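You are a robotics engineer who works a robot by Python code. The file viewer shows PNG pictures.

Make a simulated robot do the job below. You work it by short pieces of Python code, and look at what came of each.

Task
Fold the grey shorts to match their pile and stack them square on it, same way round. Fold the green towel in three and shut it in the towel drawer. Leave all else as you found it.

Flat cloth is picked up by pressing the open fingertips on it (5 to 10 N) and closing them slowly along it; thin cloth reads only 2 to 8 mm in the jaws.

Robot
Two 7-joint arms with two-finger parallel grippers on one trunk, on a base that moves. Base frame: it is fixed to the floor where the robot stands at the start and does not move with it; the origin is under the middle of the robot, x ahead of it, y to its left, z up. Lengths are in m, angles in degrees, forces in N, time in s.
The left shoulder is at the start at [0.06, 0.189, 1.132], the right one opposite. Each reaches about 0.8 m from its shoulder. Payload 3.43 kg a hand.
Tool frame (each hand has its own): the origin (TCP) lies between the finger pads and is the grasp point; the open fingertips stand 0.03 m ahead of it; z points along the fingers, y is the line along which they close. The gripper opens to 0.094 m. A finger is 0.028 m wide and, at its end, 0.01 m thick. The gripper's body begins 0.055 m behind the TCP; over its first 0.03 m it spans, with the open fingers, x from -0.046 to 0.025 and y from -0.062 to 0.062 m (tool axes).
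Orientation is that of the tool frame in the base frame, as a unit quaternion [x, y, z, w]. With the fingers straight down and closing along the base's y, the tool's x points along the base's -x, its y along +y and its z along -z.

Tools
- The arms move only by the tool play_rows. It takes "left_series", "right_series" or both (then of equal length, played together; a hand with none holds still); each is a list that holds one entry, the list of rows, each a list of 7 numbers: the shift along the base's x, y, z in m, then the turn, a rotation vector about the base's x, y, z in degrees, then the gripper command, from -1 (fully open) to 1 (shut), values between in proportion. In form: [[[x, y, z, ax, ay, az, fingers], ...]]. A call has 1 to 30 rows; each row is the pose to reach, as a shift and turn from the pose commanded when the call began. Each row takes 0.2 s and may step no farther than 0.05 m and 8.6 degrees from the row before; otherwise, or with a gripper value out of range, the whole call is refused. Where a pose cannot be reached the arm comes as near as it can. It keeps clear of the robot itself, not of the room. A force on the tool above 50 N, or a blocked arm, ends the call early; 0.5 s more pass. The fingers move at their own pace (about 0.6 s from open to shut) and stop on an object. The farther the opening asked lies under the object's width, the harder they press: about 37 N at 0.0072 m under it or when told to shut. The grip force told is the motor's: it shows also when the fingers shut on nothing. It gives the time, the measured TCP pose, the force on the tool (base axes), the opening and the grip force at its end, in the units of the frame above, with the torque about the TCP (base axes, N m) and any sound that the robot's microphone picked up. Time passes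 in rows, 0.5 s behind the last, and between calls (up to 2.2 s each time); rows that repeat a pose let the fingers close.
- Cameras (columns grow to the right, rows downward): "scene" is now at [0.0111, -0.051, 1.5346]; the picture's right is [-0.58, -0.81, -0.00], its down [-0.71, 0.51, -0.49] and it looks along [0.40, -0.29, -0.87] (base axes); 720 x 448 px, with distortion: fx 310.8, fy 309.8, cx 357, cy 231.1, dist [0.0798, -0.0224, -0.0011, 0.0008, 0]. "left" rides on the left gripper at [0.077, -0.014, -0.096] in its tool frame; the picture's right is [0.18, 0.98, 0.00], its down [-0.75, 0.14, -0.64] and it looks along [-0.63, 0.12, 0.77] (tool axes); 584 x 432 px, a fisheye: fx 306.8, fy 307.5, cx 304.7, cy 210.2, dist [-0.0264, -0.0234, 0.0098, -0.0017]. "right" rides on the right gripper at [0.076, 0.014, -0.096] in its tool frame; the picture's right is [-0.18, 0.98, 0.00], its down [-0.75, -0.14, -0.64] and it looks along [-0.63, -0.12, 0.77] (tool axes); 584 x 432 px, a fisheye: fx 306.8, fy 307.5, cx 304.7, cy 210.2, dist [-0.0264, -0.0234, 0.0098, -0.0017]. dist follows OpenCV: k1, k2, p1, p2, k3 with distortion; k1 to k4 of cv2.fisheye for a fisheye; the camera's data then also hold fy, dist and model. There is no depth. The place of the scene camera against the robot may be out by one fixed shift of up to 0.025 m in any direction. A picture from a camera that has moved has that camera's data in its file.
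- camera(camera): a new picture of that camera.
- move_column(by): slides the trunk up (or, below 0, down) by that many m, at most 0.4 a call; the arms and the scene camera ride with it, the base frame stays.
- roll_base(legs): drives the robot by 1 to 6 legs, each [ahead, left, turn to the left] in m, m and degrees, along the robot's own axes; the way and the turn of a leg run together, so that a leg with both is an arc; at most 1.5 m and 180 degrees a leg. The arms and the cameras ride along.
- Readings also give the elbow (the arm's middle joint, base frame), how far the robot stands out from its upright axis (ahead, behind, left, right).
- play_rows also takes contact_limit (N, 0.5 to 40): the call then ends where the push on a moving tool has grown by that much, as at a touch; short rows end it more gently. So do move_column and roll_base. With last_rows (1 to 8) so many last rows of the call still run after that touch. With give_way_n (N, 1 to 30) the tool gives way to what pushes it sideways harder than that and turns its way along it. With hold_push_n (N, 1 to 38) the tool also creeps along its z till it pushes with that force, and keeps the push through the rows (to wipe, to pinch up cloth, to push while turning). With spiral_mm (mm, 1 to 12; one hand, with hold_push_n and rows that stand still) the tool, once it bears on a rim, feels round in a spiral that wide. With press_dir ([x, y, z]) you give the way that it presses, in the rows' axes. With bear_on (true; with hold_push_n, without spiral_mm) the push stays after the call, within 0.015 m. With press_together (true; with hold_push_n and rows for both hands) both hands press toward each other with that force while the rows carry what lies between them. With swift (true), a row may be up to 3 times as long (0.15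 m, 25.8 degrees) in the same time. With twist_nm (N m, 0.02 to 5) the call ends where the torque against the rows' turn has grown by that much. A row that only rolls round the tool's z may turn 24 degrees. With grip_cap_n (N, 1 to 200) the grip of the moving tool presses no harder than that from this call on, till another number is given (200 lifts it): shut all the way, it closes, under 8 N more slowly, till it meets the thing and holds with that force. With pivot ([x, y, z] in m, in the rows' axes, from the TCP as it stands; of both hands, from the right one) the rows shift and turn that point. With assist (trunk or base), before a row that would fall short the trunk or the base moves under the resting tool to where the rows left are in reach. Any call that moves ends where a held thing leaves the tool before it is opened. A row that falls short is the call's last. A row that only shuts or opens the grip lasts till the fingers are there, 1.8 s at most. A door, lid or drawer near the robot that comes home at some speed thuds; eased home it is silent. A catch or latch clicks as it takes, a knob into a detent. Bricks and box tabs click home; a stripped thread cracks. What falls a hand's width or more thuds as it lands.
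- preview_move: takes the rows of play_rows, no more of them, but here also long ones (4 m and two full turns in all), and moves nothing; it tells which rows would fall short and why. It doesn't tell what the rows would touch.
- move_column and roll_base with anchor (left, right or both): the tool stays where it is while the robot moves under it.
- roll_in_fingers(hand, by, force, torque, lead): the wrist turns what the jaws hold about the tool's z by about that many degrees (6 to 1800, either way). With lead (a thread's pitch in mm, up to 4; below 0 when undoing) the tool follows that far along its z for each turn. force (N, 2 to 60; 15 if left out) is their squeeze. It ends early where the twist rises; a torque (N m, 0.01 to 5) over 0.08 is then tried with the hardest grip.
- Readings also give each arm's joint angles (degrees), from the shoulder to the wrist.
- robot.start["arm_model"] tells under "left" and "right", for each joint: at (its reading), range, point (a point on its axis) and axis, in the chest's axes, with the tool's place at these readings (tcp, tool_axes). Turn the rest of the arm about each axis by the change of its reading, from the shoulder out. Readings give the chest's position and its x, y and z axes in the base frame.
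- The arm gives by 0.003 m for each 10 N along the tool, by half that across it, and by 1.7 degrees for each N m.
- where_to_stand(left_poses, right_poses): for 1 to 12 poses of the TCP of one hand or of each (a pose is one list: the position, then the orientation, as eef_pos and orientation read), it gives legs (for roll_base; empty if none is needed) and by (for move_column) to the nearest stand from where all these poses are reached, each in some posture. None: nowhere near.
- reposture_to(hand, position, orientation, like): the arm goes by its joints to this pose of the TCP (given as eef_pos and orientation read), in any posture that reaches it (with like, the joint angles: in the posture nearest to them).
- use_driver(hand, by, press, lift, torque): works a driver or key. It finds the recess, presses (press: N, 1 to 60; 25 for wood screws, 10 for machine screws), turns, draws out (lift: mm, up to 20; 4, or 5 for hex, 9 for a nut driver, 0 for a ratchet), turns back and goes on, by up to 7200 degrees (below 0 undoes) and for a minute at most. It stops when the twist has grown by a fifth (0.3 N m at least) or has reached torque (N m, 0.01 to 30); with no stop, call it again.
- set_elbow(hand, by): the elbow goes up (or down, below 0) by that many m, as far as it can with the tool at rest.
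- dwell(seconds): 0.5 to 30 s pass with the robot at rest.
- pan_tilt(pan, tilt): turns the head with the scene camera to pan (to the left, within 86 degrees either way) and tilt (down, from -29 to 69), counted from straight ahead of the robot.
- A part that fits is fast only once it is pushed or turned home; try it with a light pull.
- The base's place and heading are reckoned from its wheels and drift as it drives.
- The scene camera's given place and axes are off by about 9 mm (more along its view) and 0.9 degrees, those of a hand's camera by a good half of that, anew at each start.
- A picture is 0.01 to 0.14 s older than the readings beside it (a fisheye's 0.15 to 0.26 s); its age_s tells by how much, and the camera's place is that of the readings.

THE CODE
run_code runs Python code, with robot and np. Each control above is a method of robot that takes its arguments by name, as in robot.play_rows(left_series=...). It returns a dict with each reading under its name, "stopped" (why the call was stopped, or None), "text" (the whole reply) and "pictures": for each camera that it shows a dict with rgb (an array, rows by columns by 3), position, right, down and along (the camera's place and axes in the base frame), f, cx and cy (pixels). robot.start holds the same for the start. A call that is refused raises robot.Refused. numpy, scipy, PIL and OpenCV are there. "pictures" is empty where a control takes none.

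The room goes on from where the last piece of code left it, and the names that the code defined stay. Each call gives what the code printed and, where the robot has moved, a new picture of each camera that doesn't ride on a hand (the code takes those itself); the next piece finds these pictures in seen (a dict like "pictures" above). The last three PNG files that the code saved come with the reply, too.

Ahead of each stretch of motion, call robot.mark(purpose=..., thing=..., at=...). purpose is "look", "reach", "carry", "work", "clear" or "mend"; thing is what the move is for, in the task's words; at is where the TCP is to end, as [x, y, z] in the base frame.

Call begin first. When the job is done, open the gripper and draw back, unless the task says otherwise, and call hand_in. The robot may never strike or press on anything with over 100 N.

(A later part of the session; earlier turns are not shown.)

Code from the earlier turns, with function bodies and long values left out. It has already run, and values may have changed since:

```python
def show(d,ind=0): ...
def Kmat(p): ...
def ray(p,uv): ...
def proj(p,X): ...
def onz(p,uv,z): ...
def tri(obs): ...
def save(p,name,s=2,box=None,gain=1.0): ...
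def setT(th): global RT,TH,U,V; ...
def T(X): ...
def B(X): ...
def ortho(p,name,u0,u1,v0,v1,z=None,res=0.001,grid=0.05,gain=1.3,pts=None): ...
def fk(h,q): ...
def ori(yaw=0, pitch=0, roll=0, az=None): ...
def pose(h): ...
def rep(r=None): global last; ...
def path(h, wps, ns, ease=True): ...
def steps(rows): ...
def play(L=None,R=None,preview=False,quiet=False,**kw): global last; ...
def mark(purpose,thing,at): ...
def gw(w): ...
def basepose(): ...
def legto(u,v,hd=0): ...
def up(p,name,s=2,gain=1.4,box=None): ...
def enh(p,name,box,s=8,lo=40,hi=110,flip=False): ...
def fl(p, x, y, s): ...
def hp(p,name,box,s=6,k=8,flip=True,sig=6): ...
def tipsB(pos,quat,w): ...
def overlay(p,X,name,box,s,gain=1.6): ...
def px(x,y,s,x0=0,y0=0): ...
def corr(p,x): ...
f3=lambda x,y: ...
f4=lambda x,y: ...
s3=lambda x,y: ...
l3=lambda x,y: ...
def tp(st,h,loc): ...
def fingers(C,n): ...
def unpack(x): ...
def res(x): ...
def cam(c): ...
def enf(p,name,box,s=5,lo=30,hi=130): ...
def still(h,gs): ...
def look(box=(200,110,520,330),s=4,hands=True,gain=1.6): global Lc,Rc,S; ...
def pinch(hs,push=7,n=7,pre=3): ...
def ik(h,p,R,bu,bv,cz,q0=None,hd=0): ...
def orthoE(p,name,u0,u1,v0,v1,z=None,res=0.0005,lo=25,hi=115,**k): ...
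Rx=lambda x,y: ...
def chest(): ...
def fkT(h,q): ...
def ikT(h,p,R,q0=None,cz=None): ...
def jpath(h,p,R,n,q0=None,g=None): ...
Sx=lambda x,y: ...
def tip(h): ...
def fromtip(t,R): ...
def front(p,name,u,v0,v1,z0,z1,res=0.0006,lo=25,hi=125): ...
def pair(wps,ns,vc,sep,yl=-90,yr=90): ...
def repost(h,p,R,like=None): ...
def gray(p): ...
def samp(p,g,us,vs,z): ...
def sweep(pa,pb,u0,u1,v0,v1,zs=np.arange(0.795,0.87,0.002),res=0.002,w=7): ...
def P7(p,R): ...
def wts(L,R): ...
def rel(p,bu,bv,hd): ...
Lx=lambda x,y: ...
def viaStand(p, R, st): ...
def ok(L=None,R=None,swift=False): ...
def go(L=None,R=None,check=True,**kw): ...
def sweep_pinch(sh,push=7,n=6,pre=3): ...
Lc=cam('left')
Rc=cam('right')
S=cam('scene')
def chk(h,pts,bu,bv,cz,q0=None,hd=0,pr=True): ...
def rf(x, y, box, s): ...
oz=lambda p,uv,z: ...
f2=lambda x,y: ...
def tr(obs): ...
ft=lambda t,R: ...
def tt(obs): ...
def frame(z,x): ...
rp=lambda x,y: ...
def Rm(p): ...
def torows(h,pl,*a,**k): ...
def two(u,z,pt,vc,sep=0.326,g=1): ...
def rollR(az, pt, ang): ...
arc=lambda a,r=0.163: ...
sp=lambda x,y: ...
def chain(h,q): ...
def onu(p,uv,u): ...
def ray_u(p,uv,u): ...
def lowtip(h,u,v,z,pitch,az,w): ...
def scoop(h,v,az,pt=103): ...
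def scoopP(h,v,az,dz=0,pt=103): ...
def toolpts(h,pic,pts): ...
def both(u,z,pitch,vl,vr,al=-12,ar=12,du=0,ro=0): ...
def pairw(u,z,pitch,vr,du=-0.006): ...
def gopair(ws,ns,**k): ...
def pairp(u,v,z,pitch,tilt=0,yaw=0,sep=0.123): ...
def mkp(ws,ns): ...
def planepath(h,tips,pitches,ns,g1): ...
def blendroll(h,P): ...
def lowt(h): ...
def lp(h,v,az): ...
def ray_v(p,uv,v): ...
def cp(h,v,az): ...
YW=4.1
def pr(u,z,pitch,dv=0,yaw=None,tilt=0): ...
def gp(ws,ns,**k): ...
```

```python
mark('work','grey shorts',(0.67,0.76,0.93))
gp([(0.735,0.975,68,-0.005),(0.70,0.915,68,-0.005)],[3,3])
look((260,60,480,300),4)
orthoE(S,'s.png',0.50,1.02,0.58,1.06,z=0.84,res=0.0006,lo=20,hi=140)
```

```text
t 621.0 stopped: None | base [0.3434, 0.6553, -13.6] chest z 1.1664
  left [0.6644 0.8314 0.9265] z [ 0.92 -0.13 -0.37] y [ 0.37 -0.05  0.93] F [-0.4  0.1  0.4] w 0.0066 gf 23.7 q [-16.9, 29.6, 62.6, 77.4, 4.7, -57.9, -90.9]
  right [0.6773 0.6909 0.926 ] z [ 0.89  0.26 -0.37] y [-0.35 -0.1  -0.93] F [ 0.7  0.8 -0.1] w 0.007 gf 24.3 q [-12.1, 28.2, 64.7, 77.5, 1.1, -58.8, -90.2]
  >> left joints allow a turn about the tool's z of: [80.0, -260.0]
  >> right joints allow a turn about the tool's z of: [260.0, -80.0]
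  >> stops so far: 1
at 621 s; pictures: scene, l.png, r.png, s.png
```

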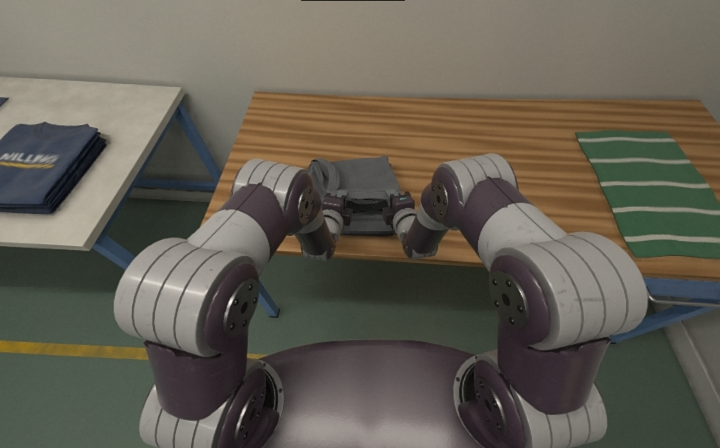

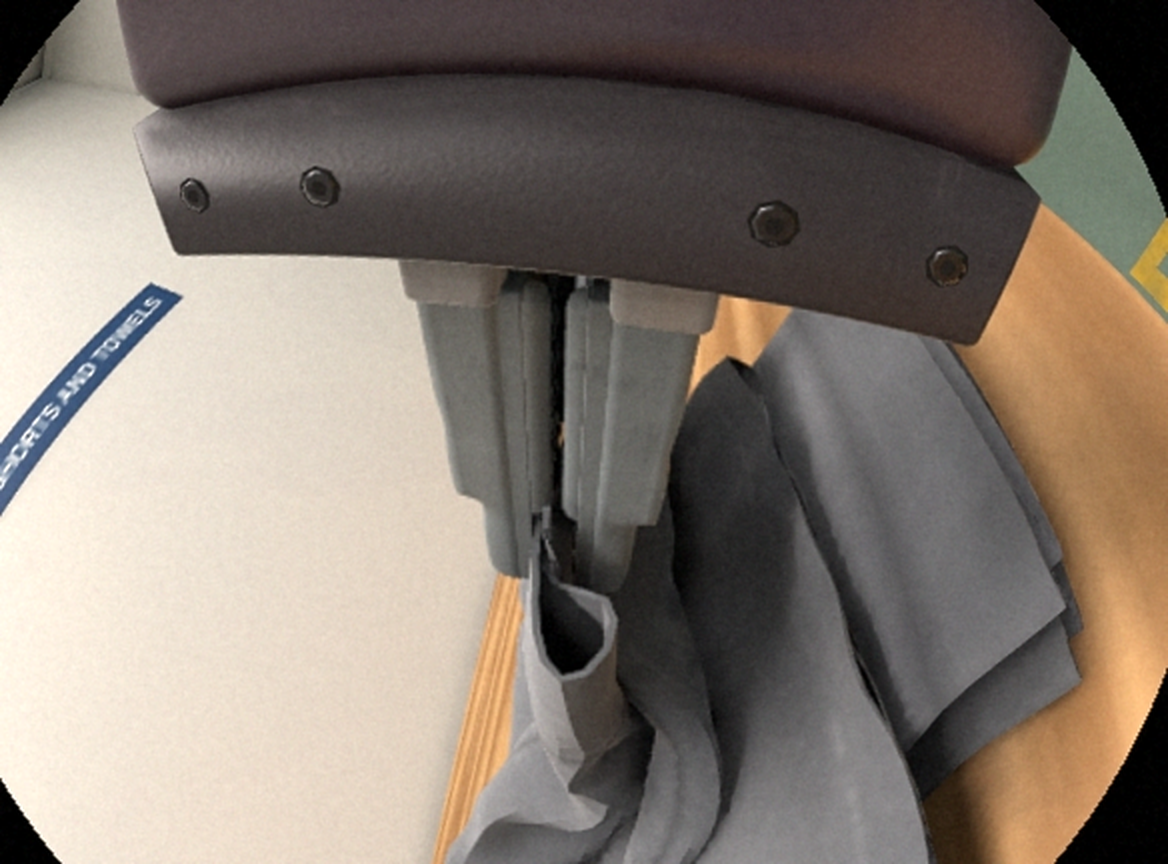

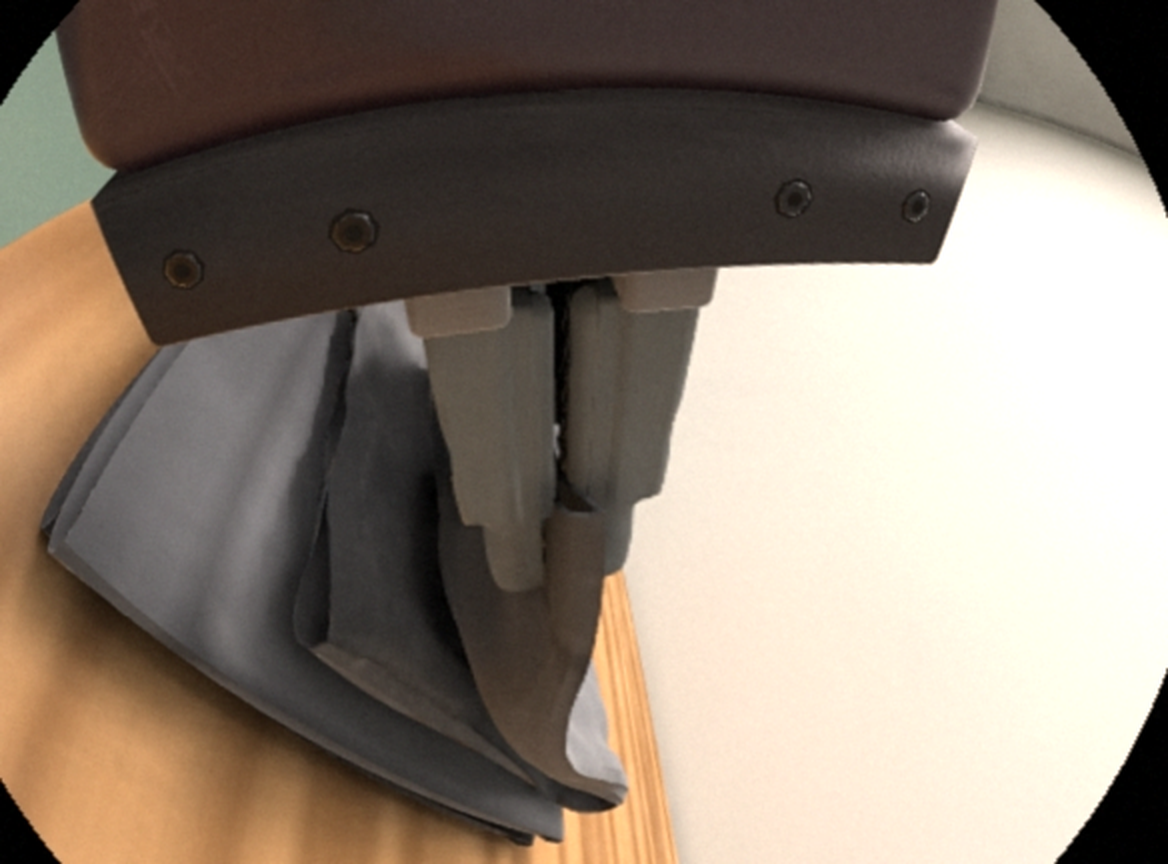

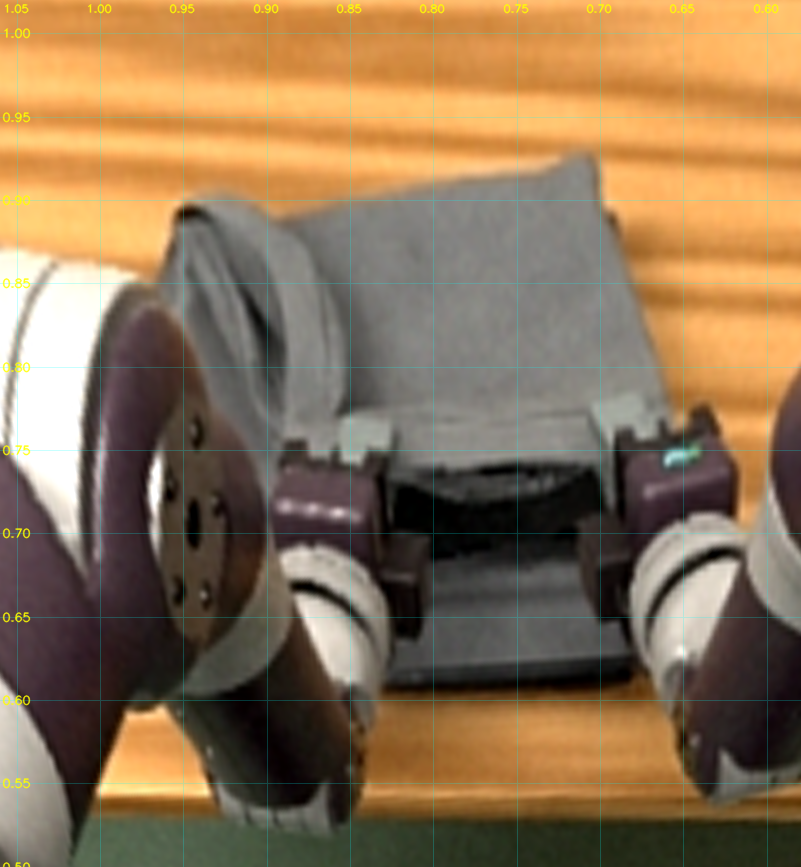

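```python
def avg(c,n=5):
    ps=[cam(c) for _ in range(n)];q=dict(ps[-1]);q['rgb']=np.mean([p['rgb'].astype(float) for p in ps],0).astype(np.uint8);return q
S=avg('scene')
enh(S,'a.png',(295,145,410,240),9,20,130)
print(tt([(S,(388,156.5)),(Rc,f2(626,795))]))
print([oz(Rc,f2(*q),z) for q,z in [((563,840),0.828),((50,548),0.828),((312,648),0.838)]])
print([oz(Lc,f2(*q),z) for q,z in [((1066,606),0.828),((730,358),0.84)]])
```

```text
(array([0.889, 0.702, 0.872]), [0.0011, 0.0011])
[[0.912, 0.693, 0.828], [0.633, 0.664, 0.828], [0.709, 0.691, 0.838]]
[[0.623, 0.861, 0.828], [0.713, 0.674, 0.84]]
at 621 s; pictures: a.png
```

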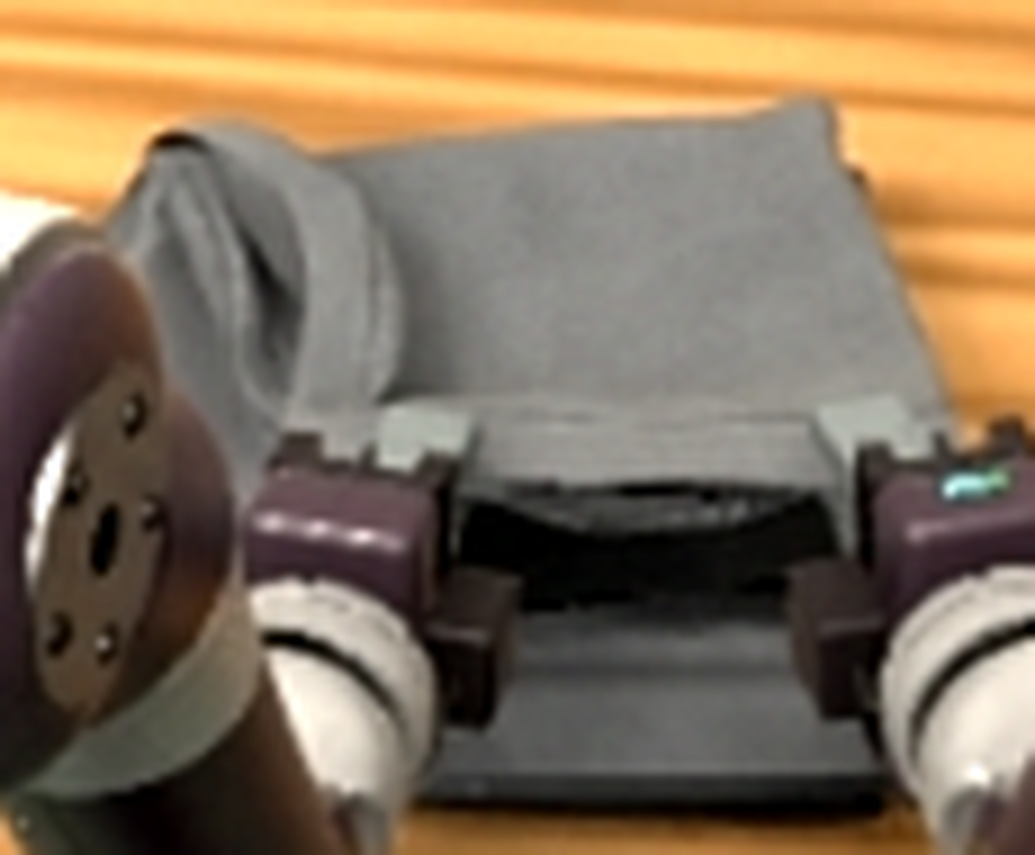

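```python
mark('carry','grey shorts',(0.645,0.76,0.862))
gp([(0.682,0.878,66,-0.006),(0.672,0.851,62,-0.007)],[2,3])
look((260,60,480,300),4)
S=avg('scene');enh(S,'s.png',(295,145,410,240),9,20,130)
```

```text
t 623.1 stopped: None | base [0.3434, 0.6553, -13.6] chest z 1.1664
  left [0.6387 0.827  0.8652] z [ 0.87 -0.12 -0.48] y [ 0.47 -0.06  0.88] F [-1.   0.4  1. ] w 0.0066 gf 24.0 q [-18.5, 37.2, 63.4, 74.3, 5.9, -56.6, -90.4]
  right [0.6519 0.6877 0.8658] z [ 0.85  0.24 -0.47] y [-0.45 -0.13 -0.88] F [1.6 0.4 0.3] w 0.007 gf 25.0 q [-12.8, 35.7, 65.7, 74.5, 1.7, -58.0, -90.1]
  >> left joints allow a turn about the tool's z of: [80.0, -260.0]
  >> right joints allow a turn about the tool's z of: [260.0, -80.0]
  >> stops so far: 1
at 624 s; pictures: scene, l.png, r.png, s.png
```

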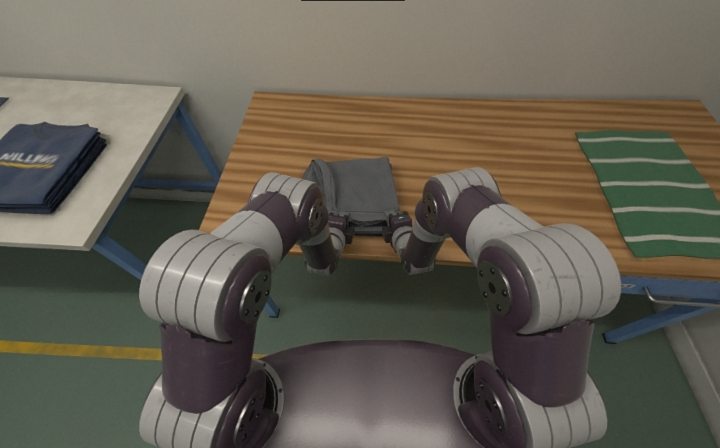

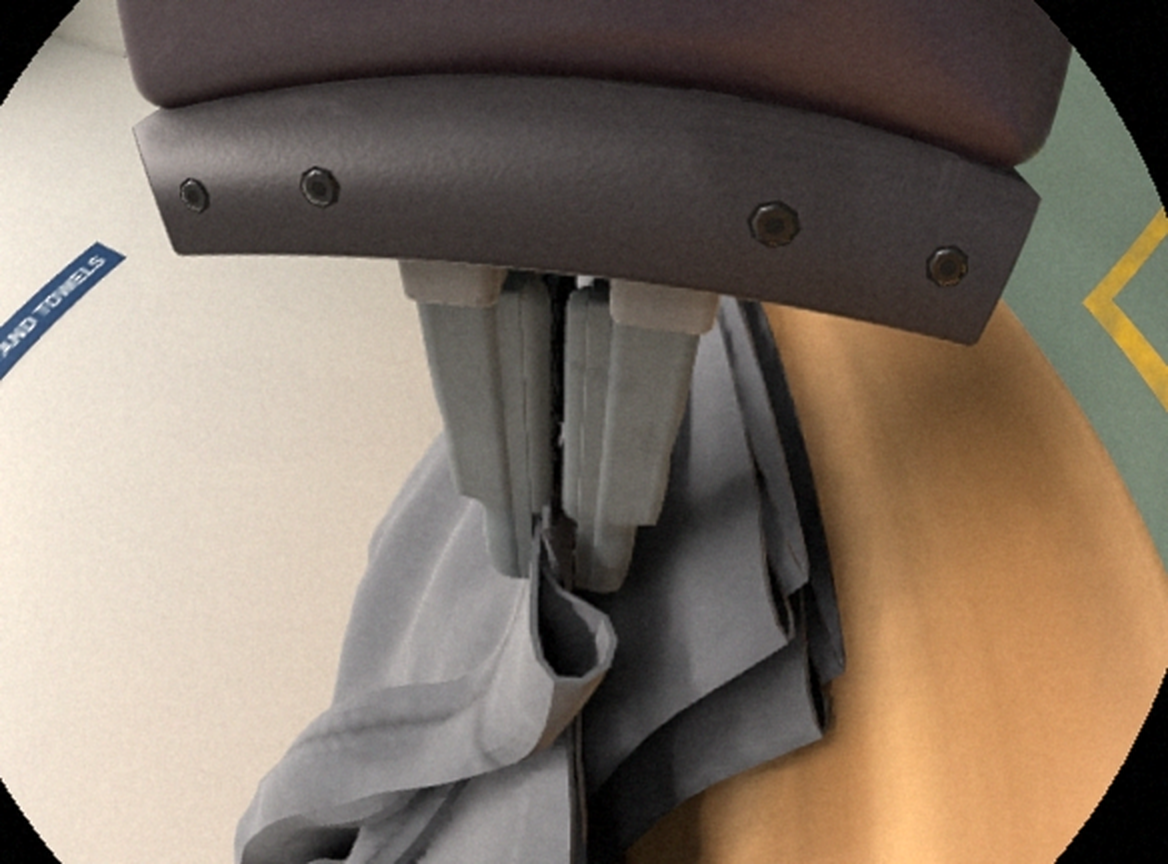

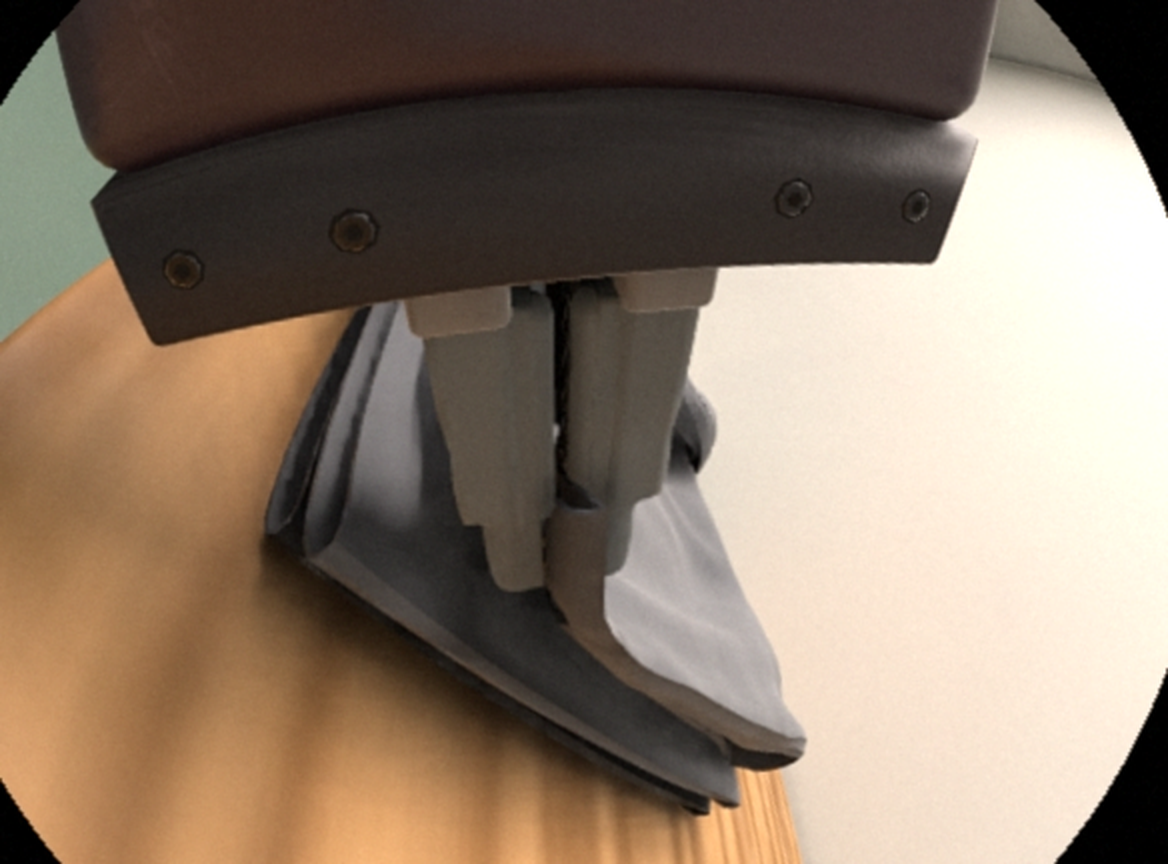

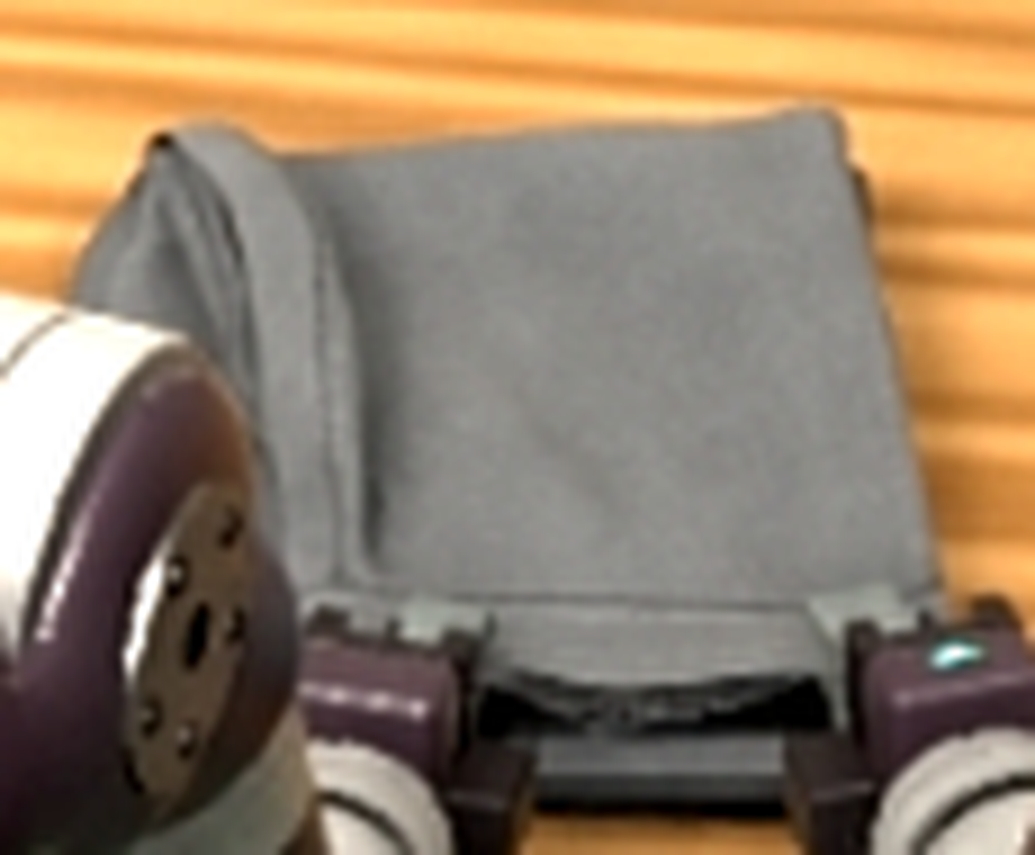

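```python
mark('clear','grey shorts',(0.575,0.84,0.89))
az=YW-12
l,r=pr(0.674,0.844,62,-0.007)
tl=l[0]+l[1].apply([0,0,0.03]);print(tl)
L=path('left',[lowtip('left',tl[0],tl[1],0.841,62,az,0.024),lowtip('left',tl[0]-0.03,tl[1]+0.002,0.841,58,az,0.028),lowtip('left',tl[0]-0.065,tl[1]+0.004,0.846,54,az,0.03),lowtip('left',tl[0]-0.07,tl[1]+0.006,0.885,48,az,0.025)],[2,2,2,2])
R=path('right',[r,r],[2,6])
go(L,R)
look((260,60,480,300),4)
S=avg('scene');enh(S,'s.png',(285,145,410,245),9,20,130)
```

```text
[0.6664 0.8237 0.844 ]
t 626.6 stopped: None | base [0.3434, 0.6553, -13.6] chest z 1.1663
  left [0.5828 0.8318 0.914 ] z [ 0.74 -0.1  -0.67] y [ 0.66 -0.1   0.75] F [-0.6  0.9  0.6] w 0.0247 gf 0.0 q [-19.7, 17.3, 61.2, 94.5, 7.8, -41.4, -91.5]
  right [0.6526 0.6879 0.8595] z [ 0.85  0.25 -0.47] y [-0.45 -0.13 -0.88] F [ 0.5 -0.3  4. ] w 0.007 gf 24.4 q [-12.8, 37.2, 65.5, 73.2, 1.6, -58.0, -90.1]
  >> left joints allow a turn about the tool's z of: [80.0, -270.0]
  >> right joints allow a turn about the tool's z of: [260.0, -80.0]
  >> stops so far: 1
at 627 s; pictures: scene, l.png, r.png, s.png
```

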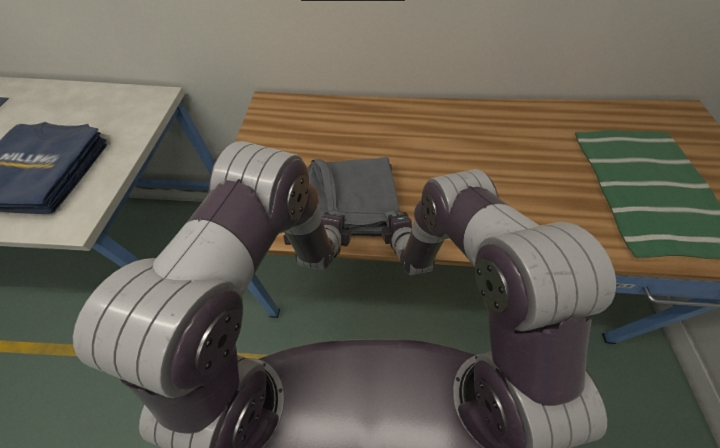

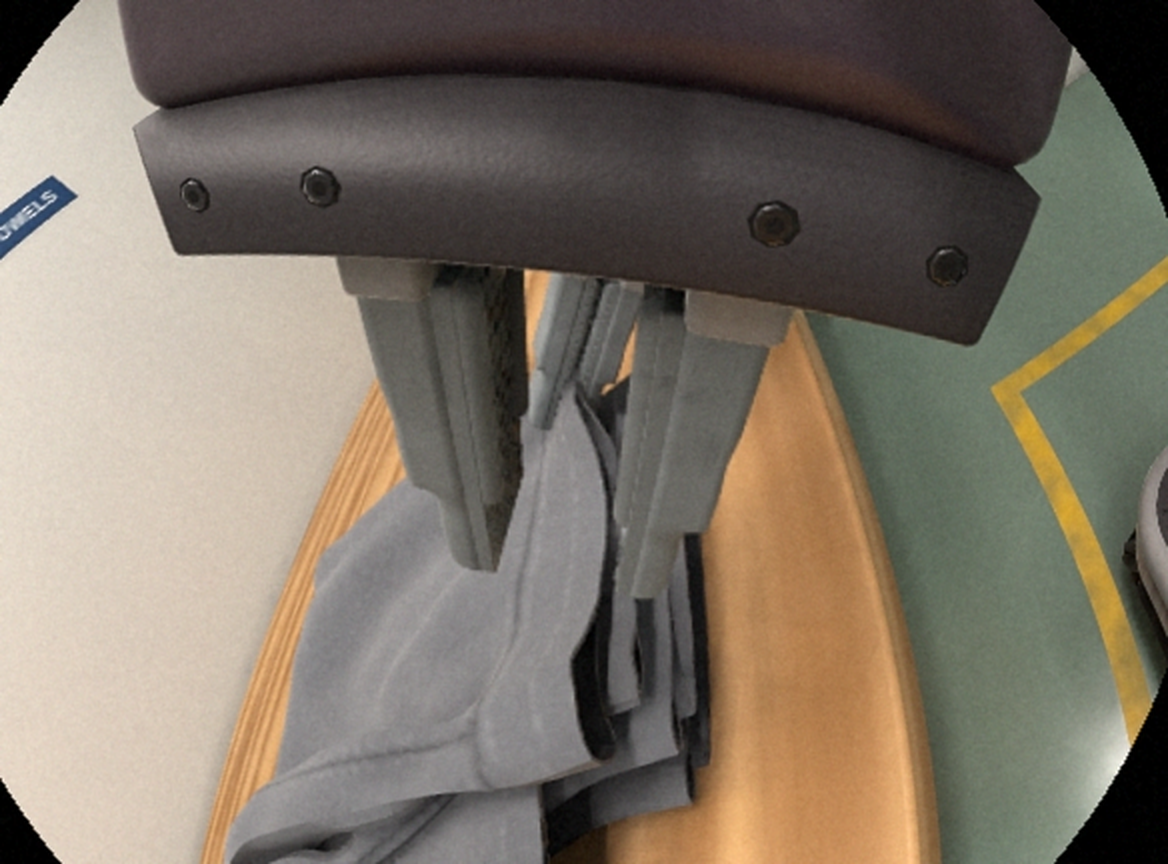

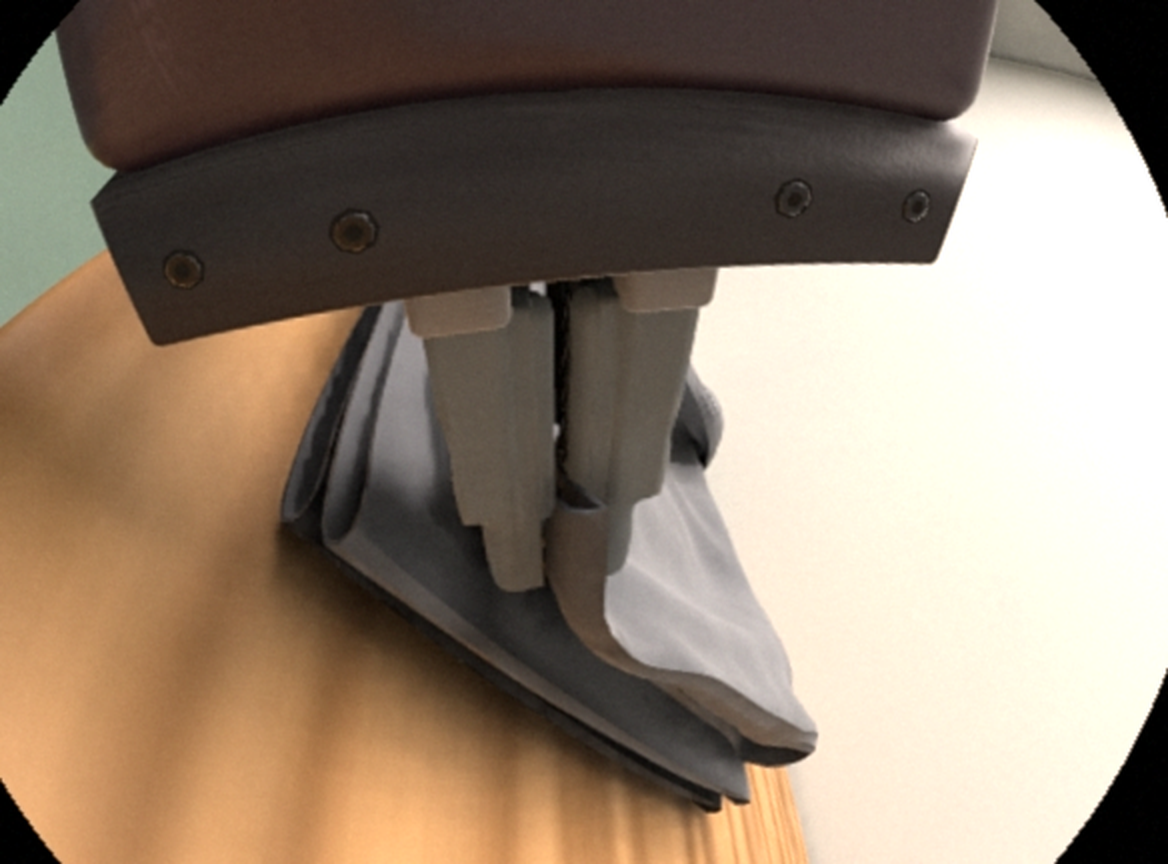

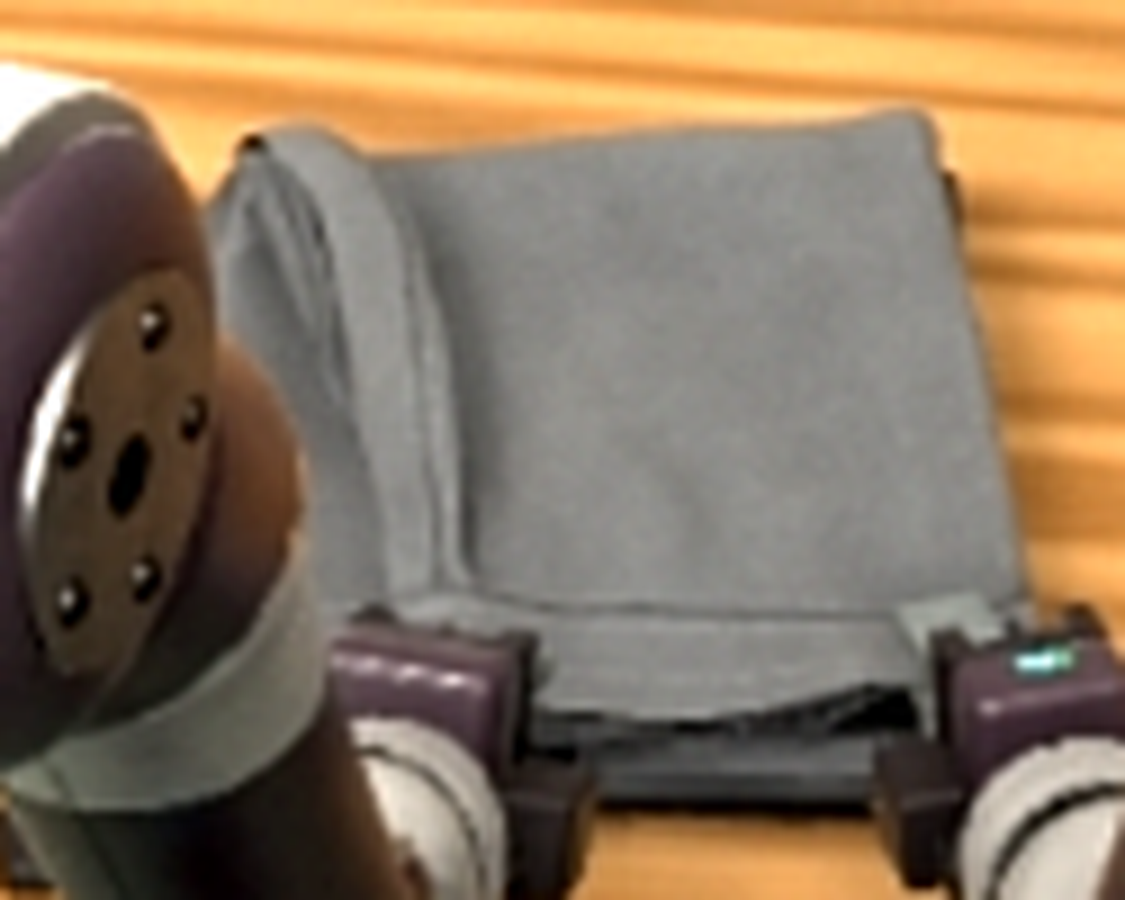

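```python
mark('reach','grey shorts',(0.79,0.845,0.925))
Rl=ori(-90-6,40,az=-6)
L=path('left',[(ft((0.68,0.835,0.92),Rl),Rl,gw(0.01)),(ft((0.805,0.845,0.905),Rl),Rl,gw(0.004))],[3,4])
bp=basepose();chk('left',[x[:2] for x in L],*bp[0],1.166,hd=bp[1])
go(L)
look((260,60,480,300),4)
S=avg('scene');enh(S,'s.png',(285,145,410,245),9,20,130)
```

```text
left ([-18, 19, 56, 91, 8, -31, -93], 0.0001)
    left ([-17, 21, 51, 88, 10, -22, -95], 0.0001)
    left ([-16, 26, 46, 83, 14, -14, -99], 0.0002)
    left ([-15, 31, 42, 78, 15, -11, -102], 0.0001)
    left ([-14, 38, 36, 73, 18, -7, -105], 0.0002)
    left ([-13, 48, 24, 72, 24, -4, -112], 0.0008)
    left ([-12, 51, 33, 51, -10, 5, -79], 0.0028)
t 628.6 stopped: None | base [0.3434, 0.6553, -13.6] chest z 1.1663
  left [0.7849 0.8462 0.9287] z [ 0.64 -0.07 -0.77] y [ 0.76 -0.08  0.64] F [-0.5  0.3  0.9] w 0.0048 gf 0.0 q [-12.2, 60.4, 6.1, 74.7, 27.0, -1.6, -116.1]
  right [0.6518 0.688  0.8593] z [ 0.85  0.24 -0.47] y [-0.45 -0.13 -0.88] F [-1.3  0.3  4.3] w 0.007 gf 25.1 q [-12.9, 37.1, 65.6, 73.4, 1.8, -58.0, -90.1]
  >> left joints allow a turn about the tool's z of: [80.0, -360.0]
  >> stops so far: 1
at 629 s; pictures: scene, l.png, r.png, s.png
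```

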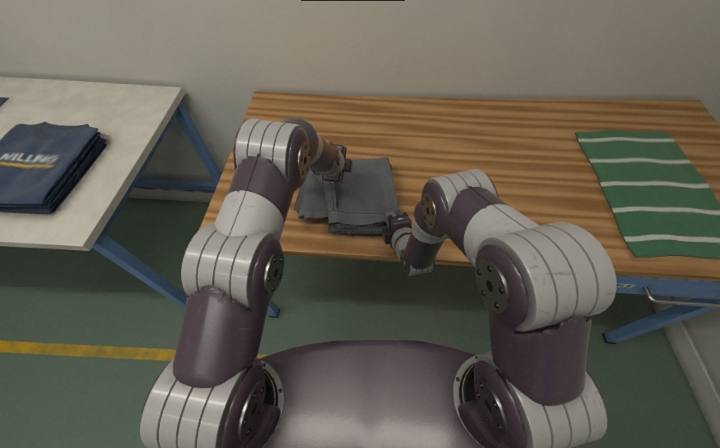

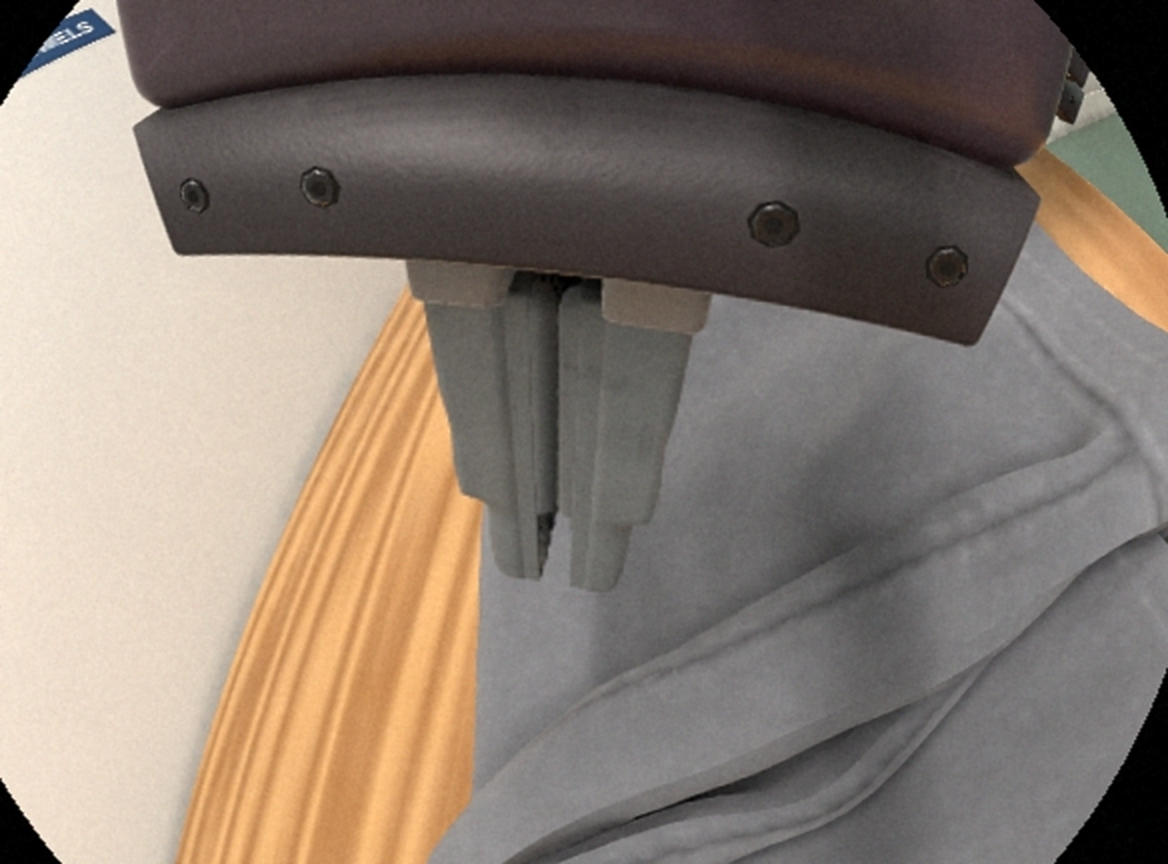

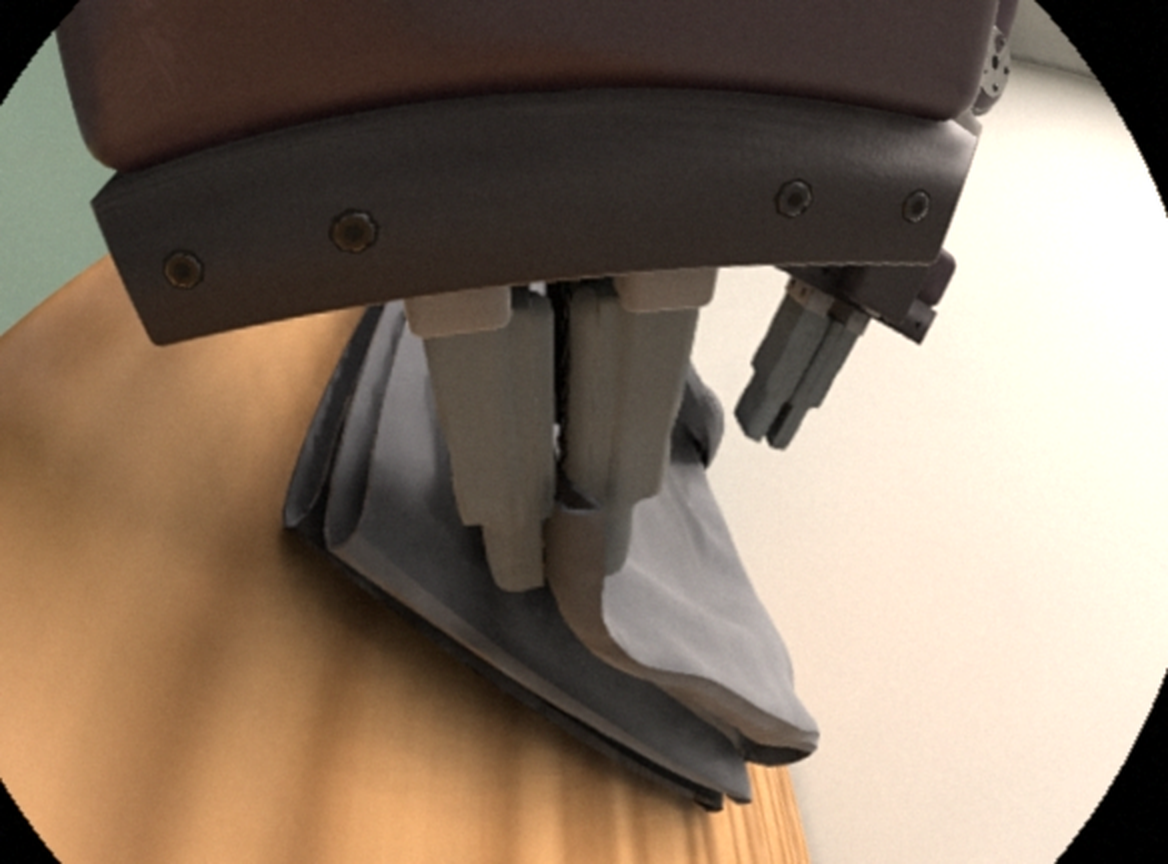

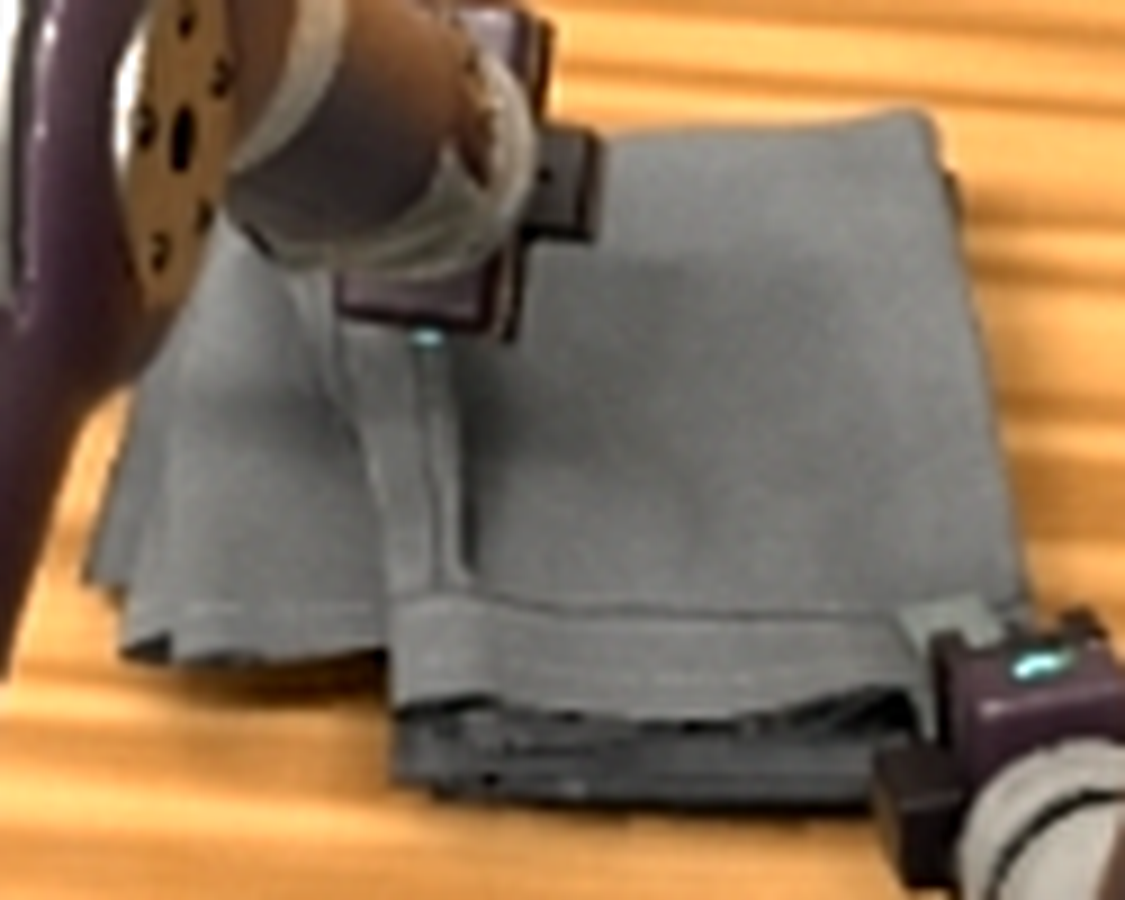

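```python
print([oz(Lc,f2(*q),0.87) for q in [(1090,445),(860,545),(600,690),(470,800)]],[oz(Lc,f2(*q),0.87) for q in [(1080,570),(830,720),(520,850)]])
mark('work','grey shorts',(0.765,0.945,0.89))
R1=ori(-90-6,50,az=-6);R2=ori(-90+3,50,az=3)
L=path('left',[(ft((0.815,0.838,0.860),R1),R1),(ft((0.802,0.885,0.859),R1),R1),(ft((0.790,0.935,0.858),R2),R2),(ft((0.78,0.955,0.895),R2),R2)],[3,3,3,2])
go(L)
look((260,60,480,300),4)
S=avg('scene');enh(S,'s.png',(285,145,410,245),9,20,130)
```

```text
[[0.683, 0.85, 0.87], [0.745, 0.849, 0.87], [0.818, 0.867, 0.87], [0.86, 0.897, 0.87]] [[0.698, 0.876, 0.87], [0.758, 0.887, 0.87], [0.839, 0.911, 0.87]]
t 631.3 stopped: None | base [0.3434, 0.6553, -13.6] chest z 1.1663
  left [0.757  0.9541 0.9135] z [ 0.77  0.04 -0.64] y [0.64 0.03 0.77] F [-0.3  0.8  0.5] w 0.0041 gf 0.0 q [-2.0, 47.3, 32.2, 72.7, 0.2, -22.6, -90.2]
  right [0.6523 0.6881 0.8593] z [ 0.85  0.25 -0.47] y [-0.45 -0.13 -0.88] F [-1.2  0.   5. ] w 0.007 gf 24.7 q [-12.8, 37.1, 65.6, 73.3, 1.6, -58.0, -90.1]
  >> left joints allow a turn about the tool's z of: [80.0, -260.0]
  >> stops so far: 1
at 632 s; pictures: scene, l.png, r.png, s.png
```

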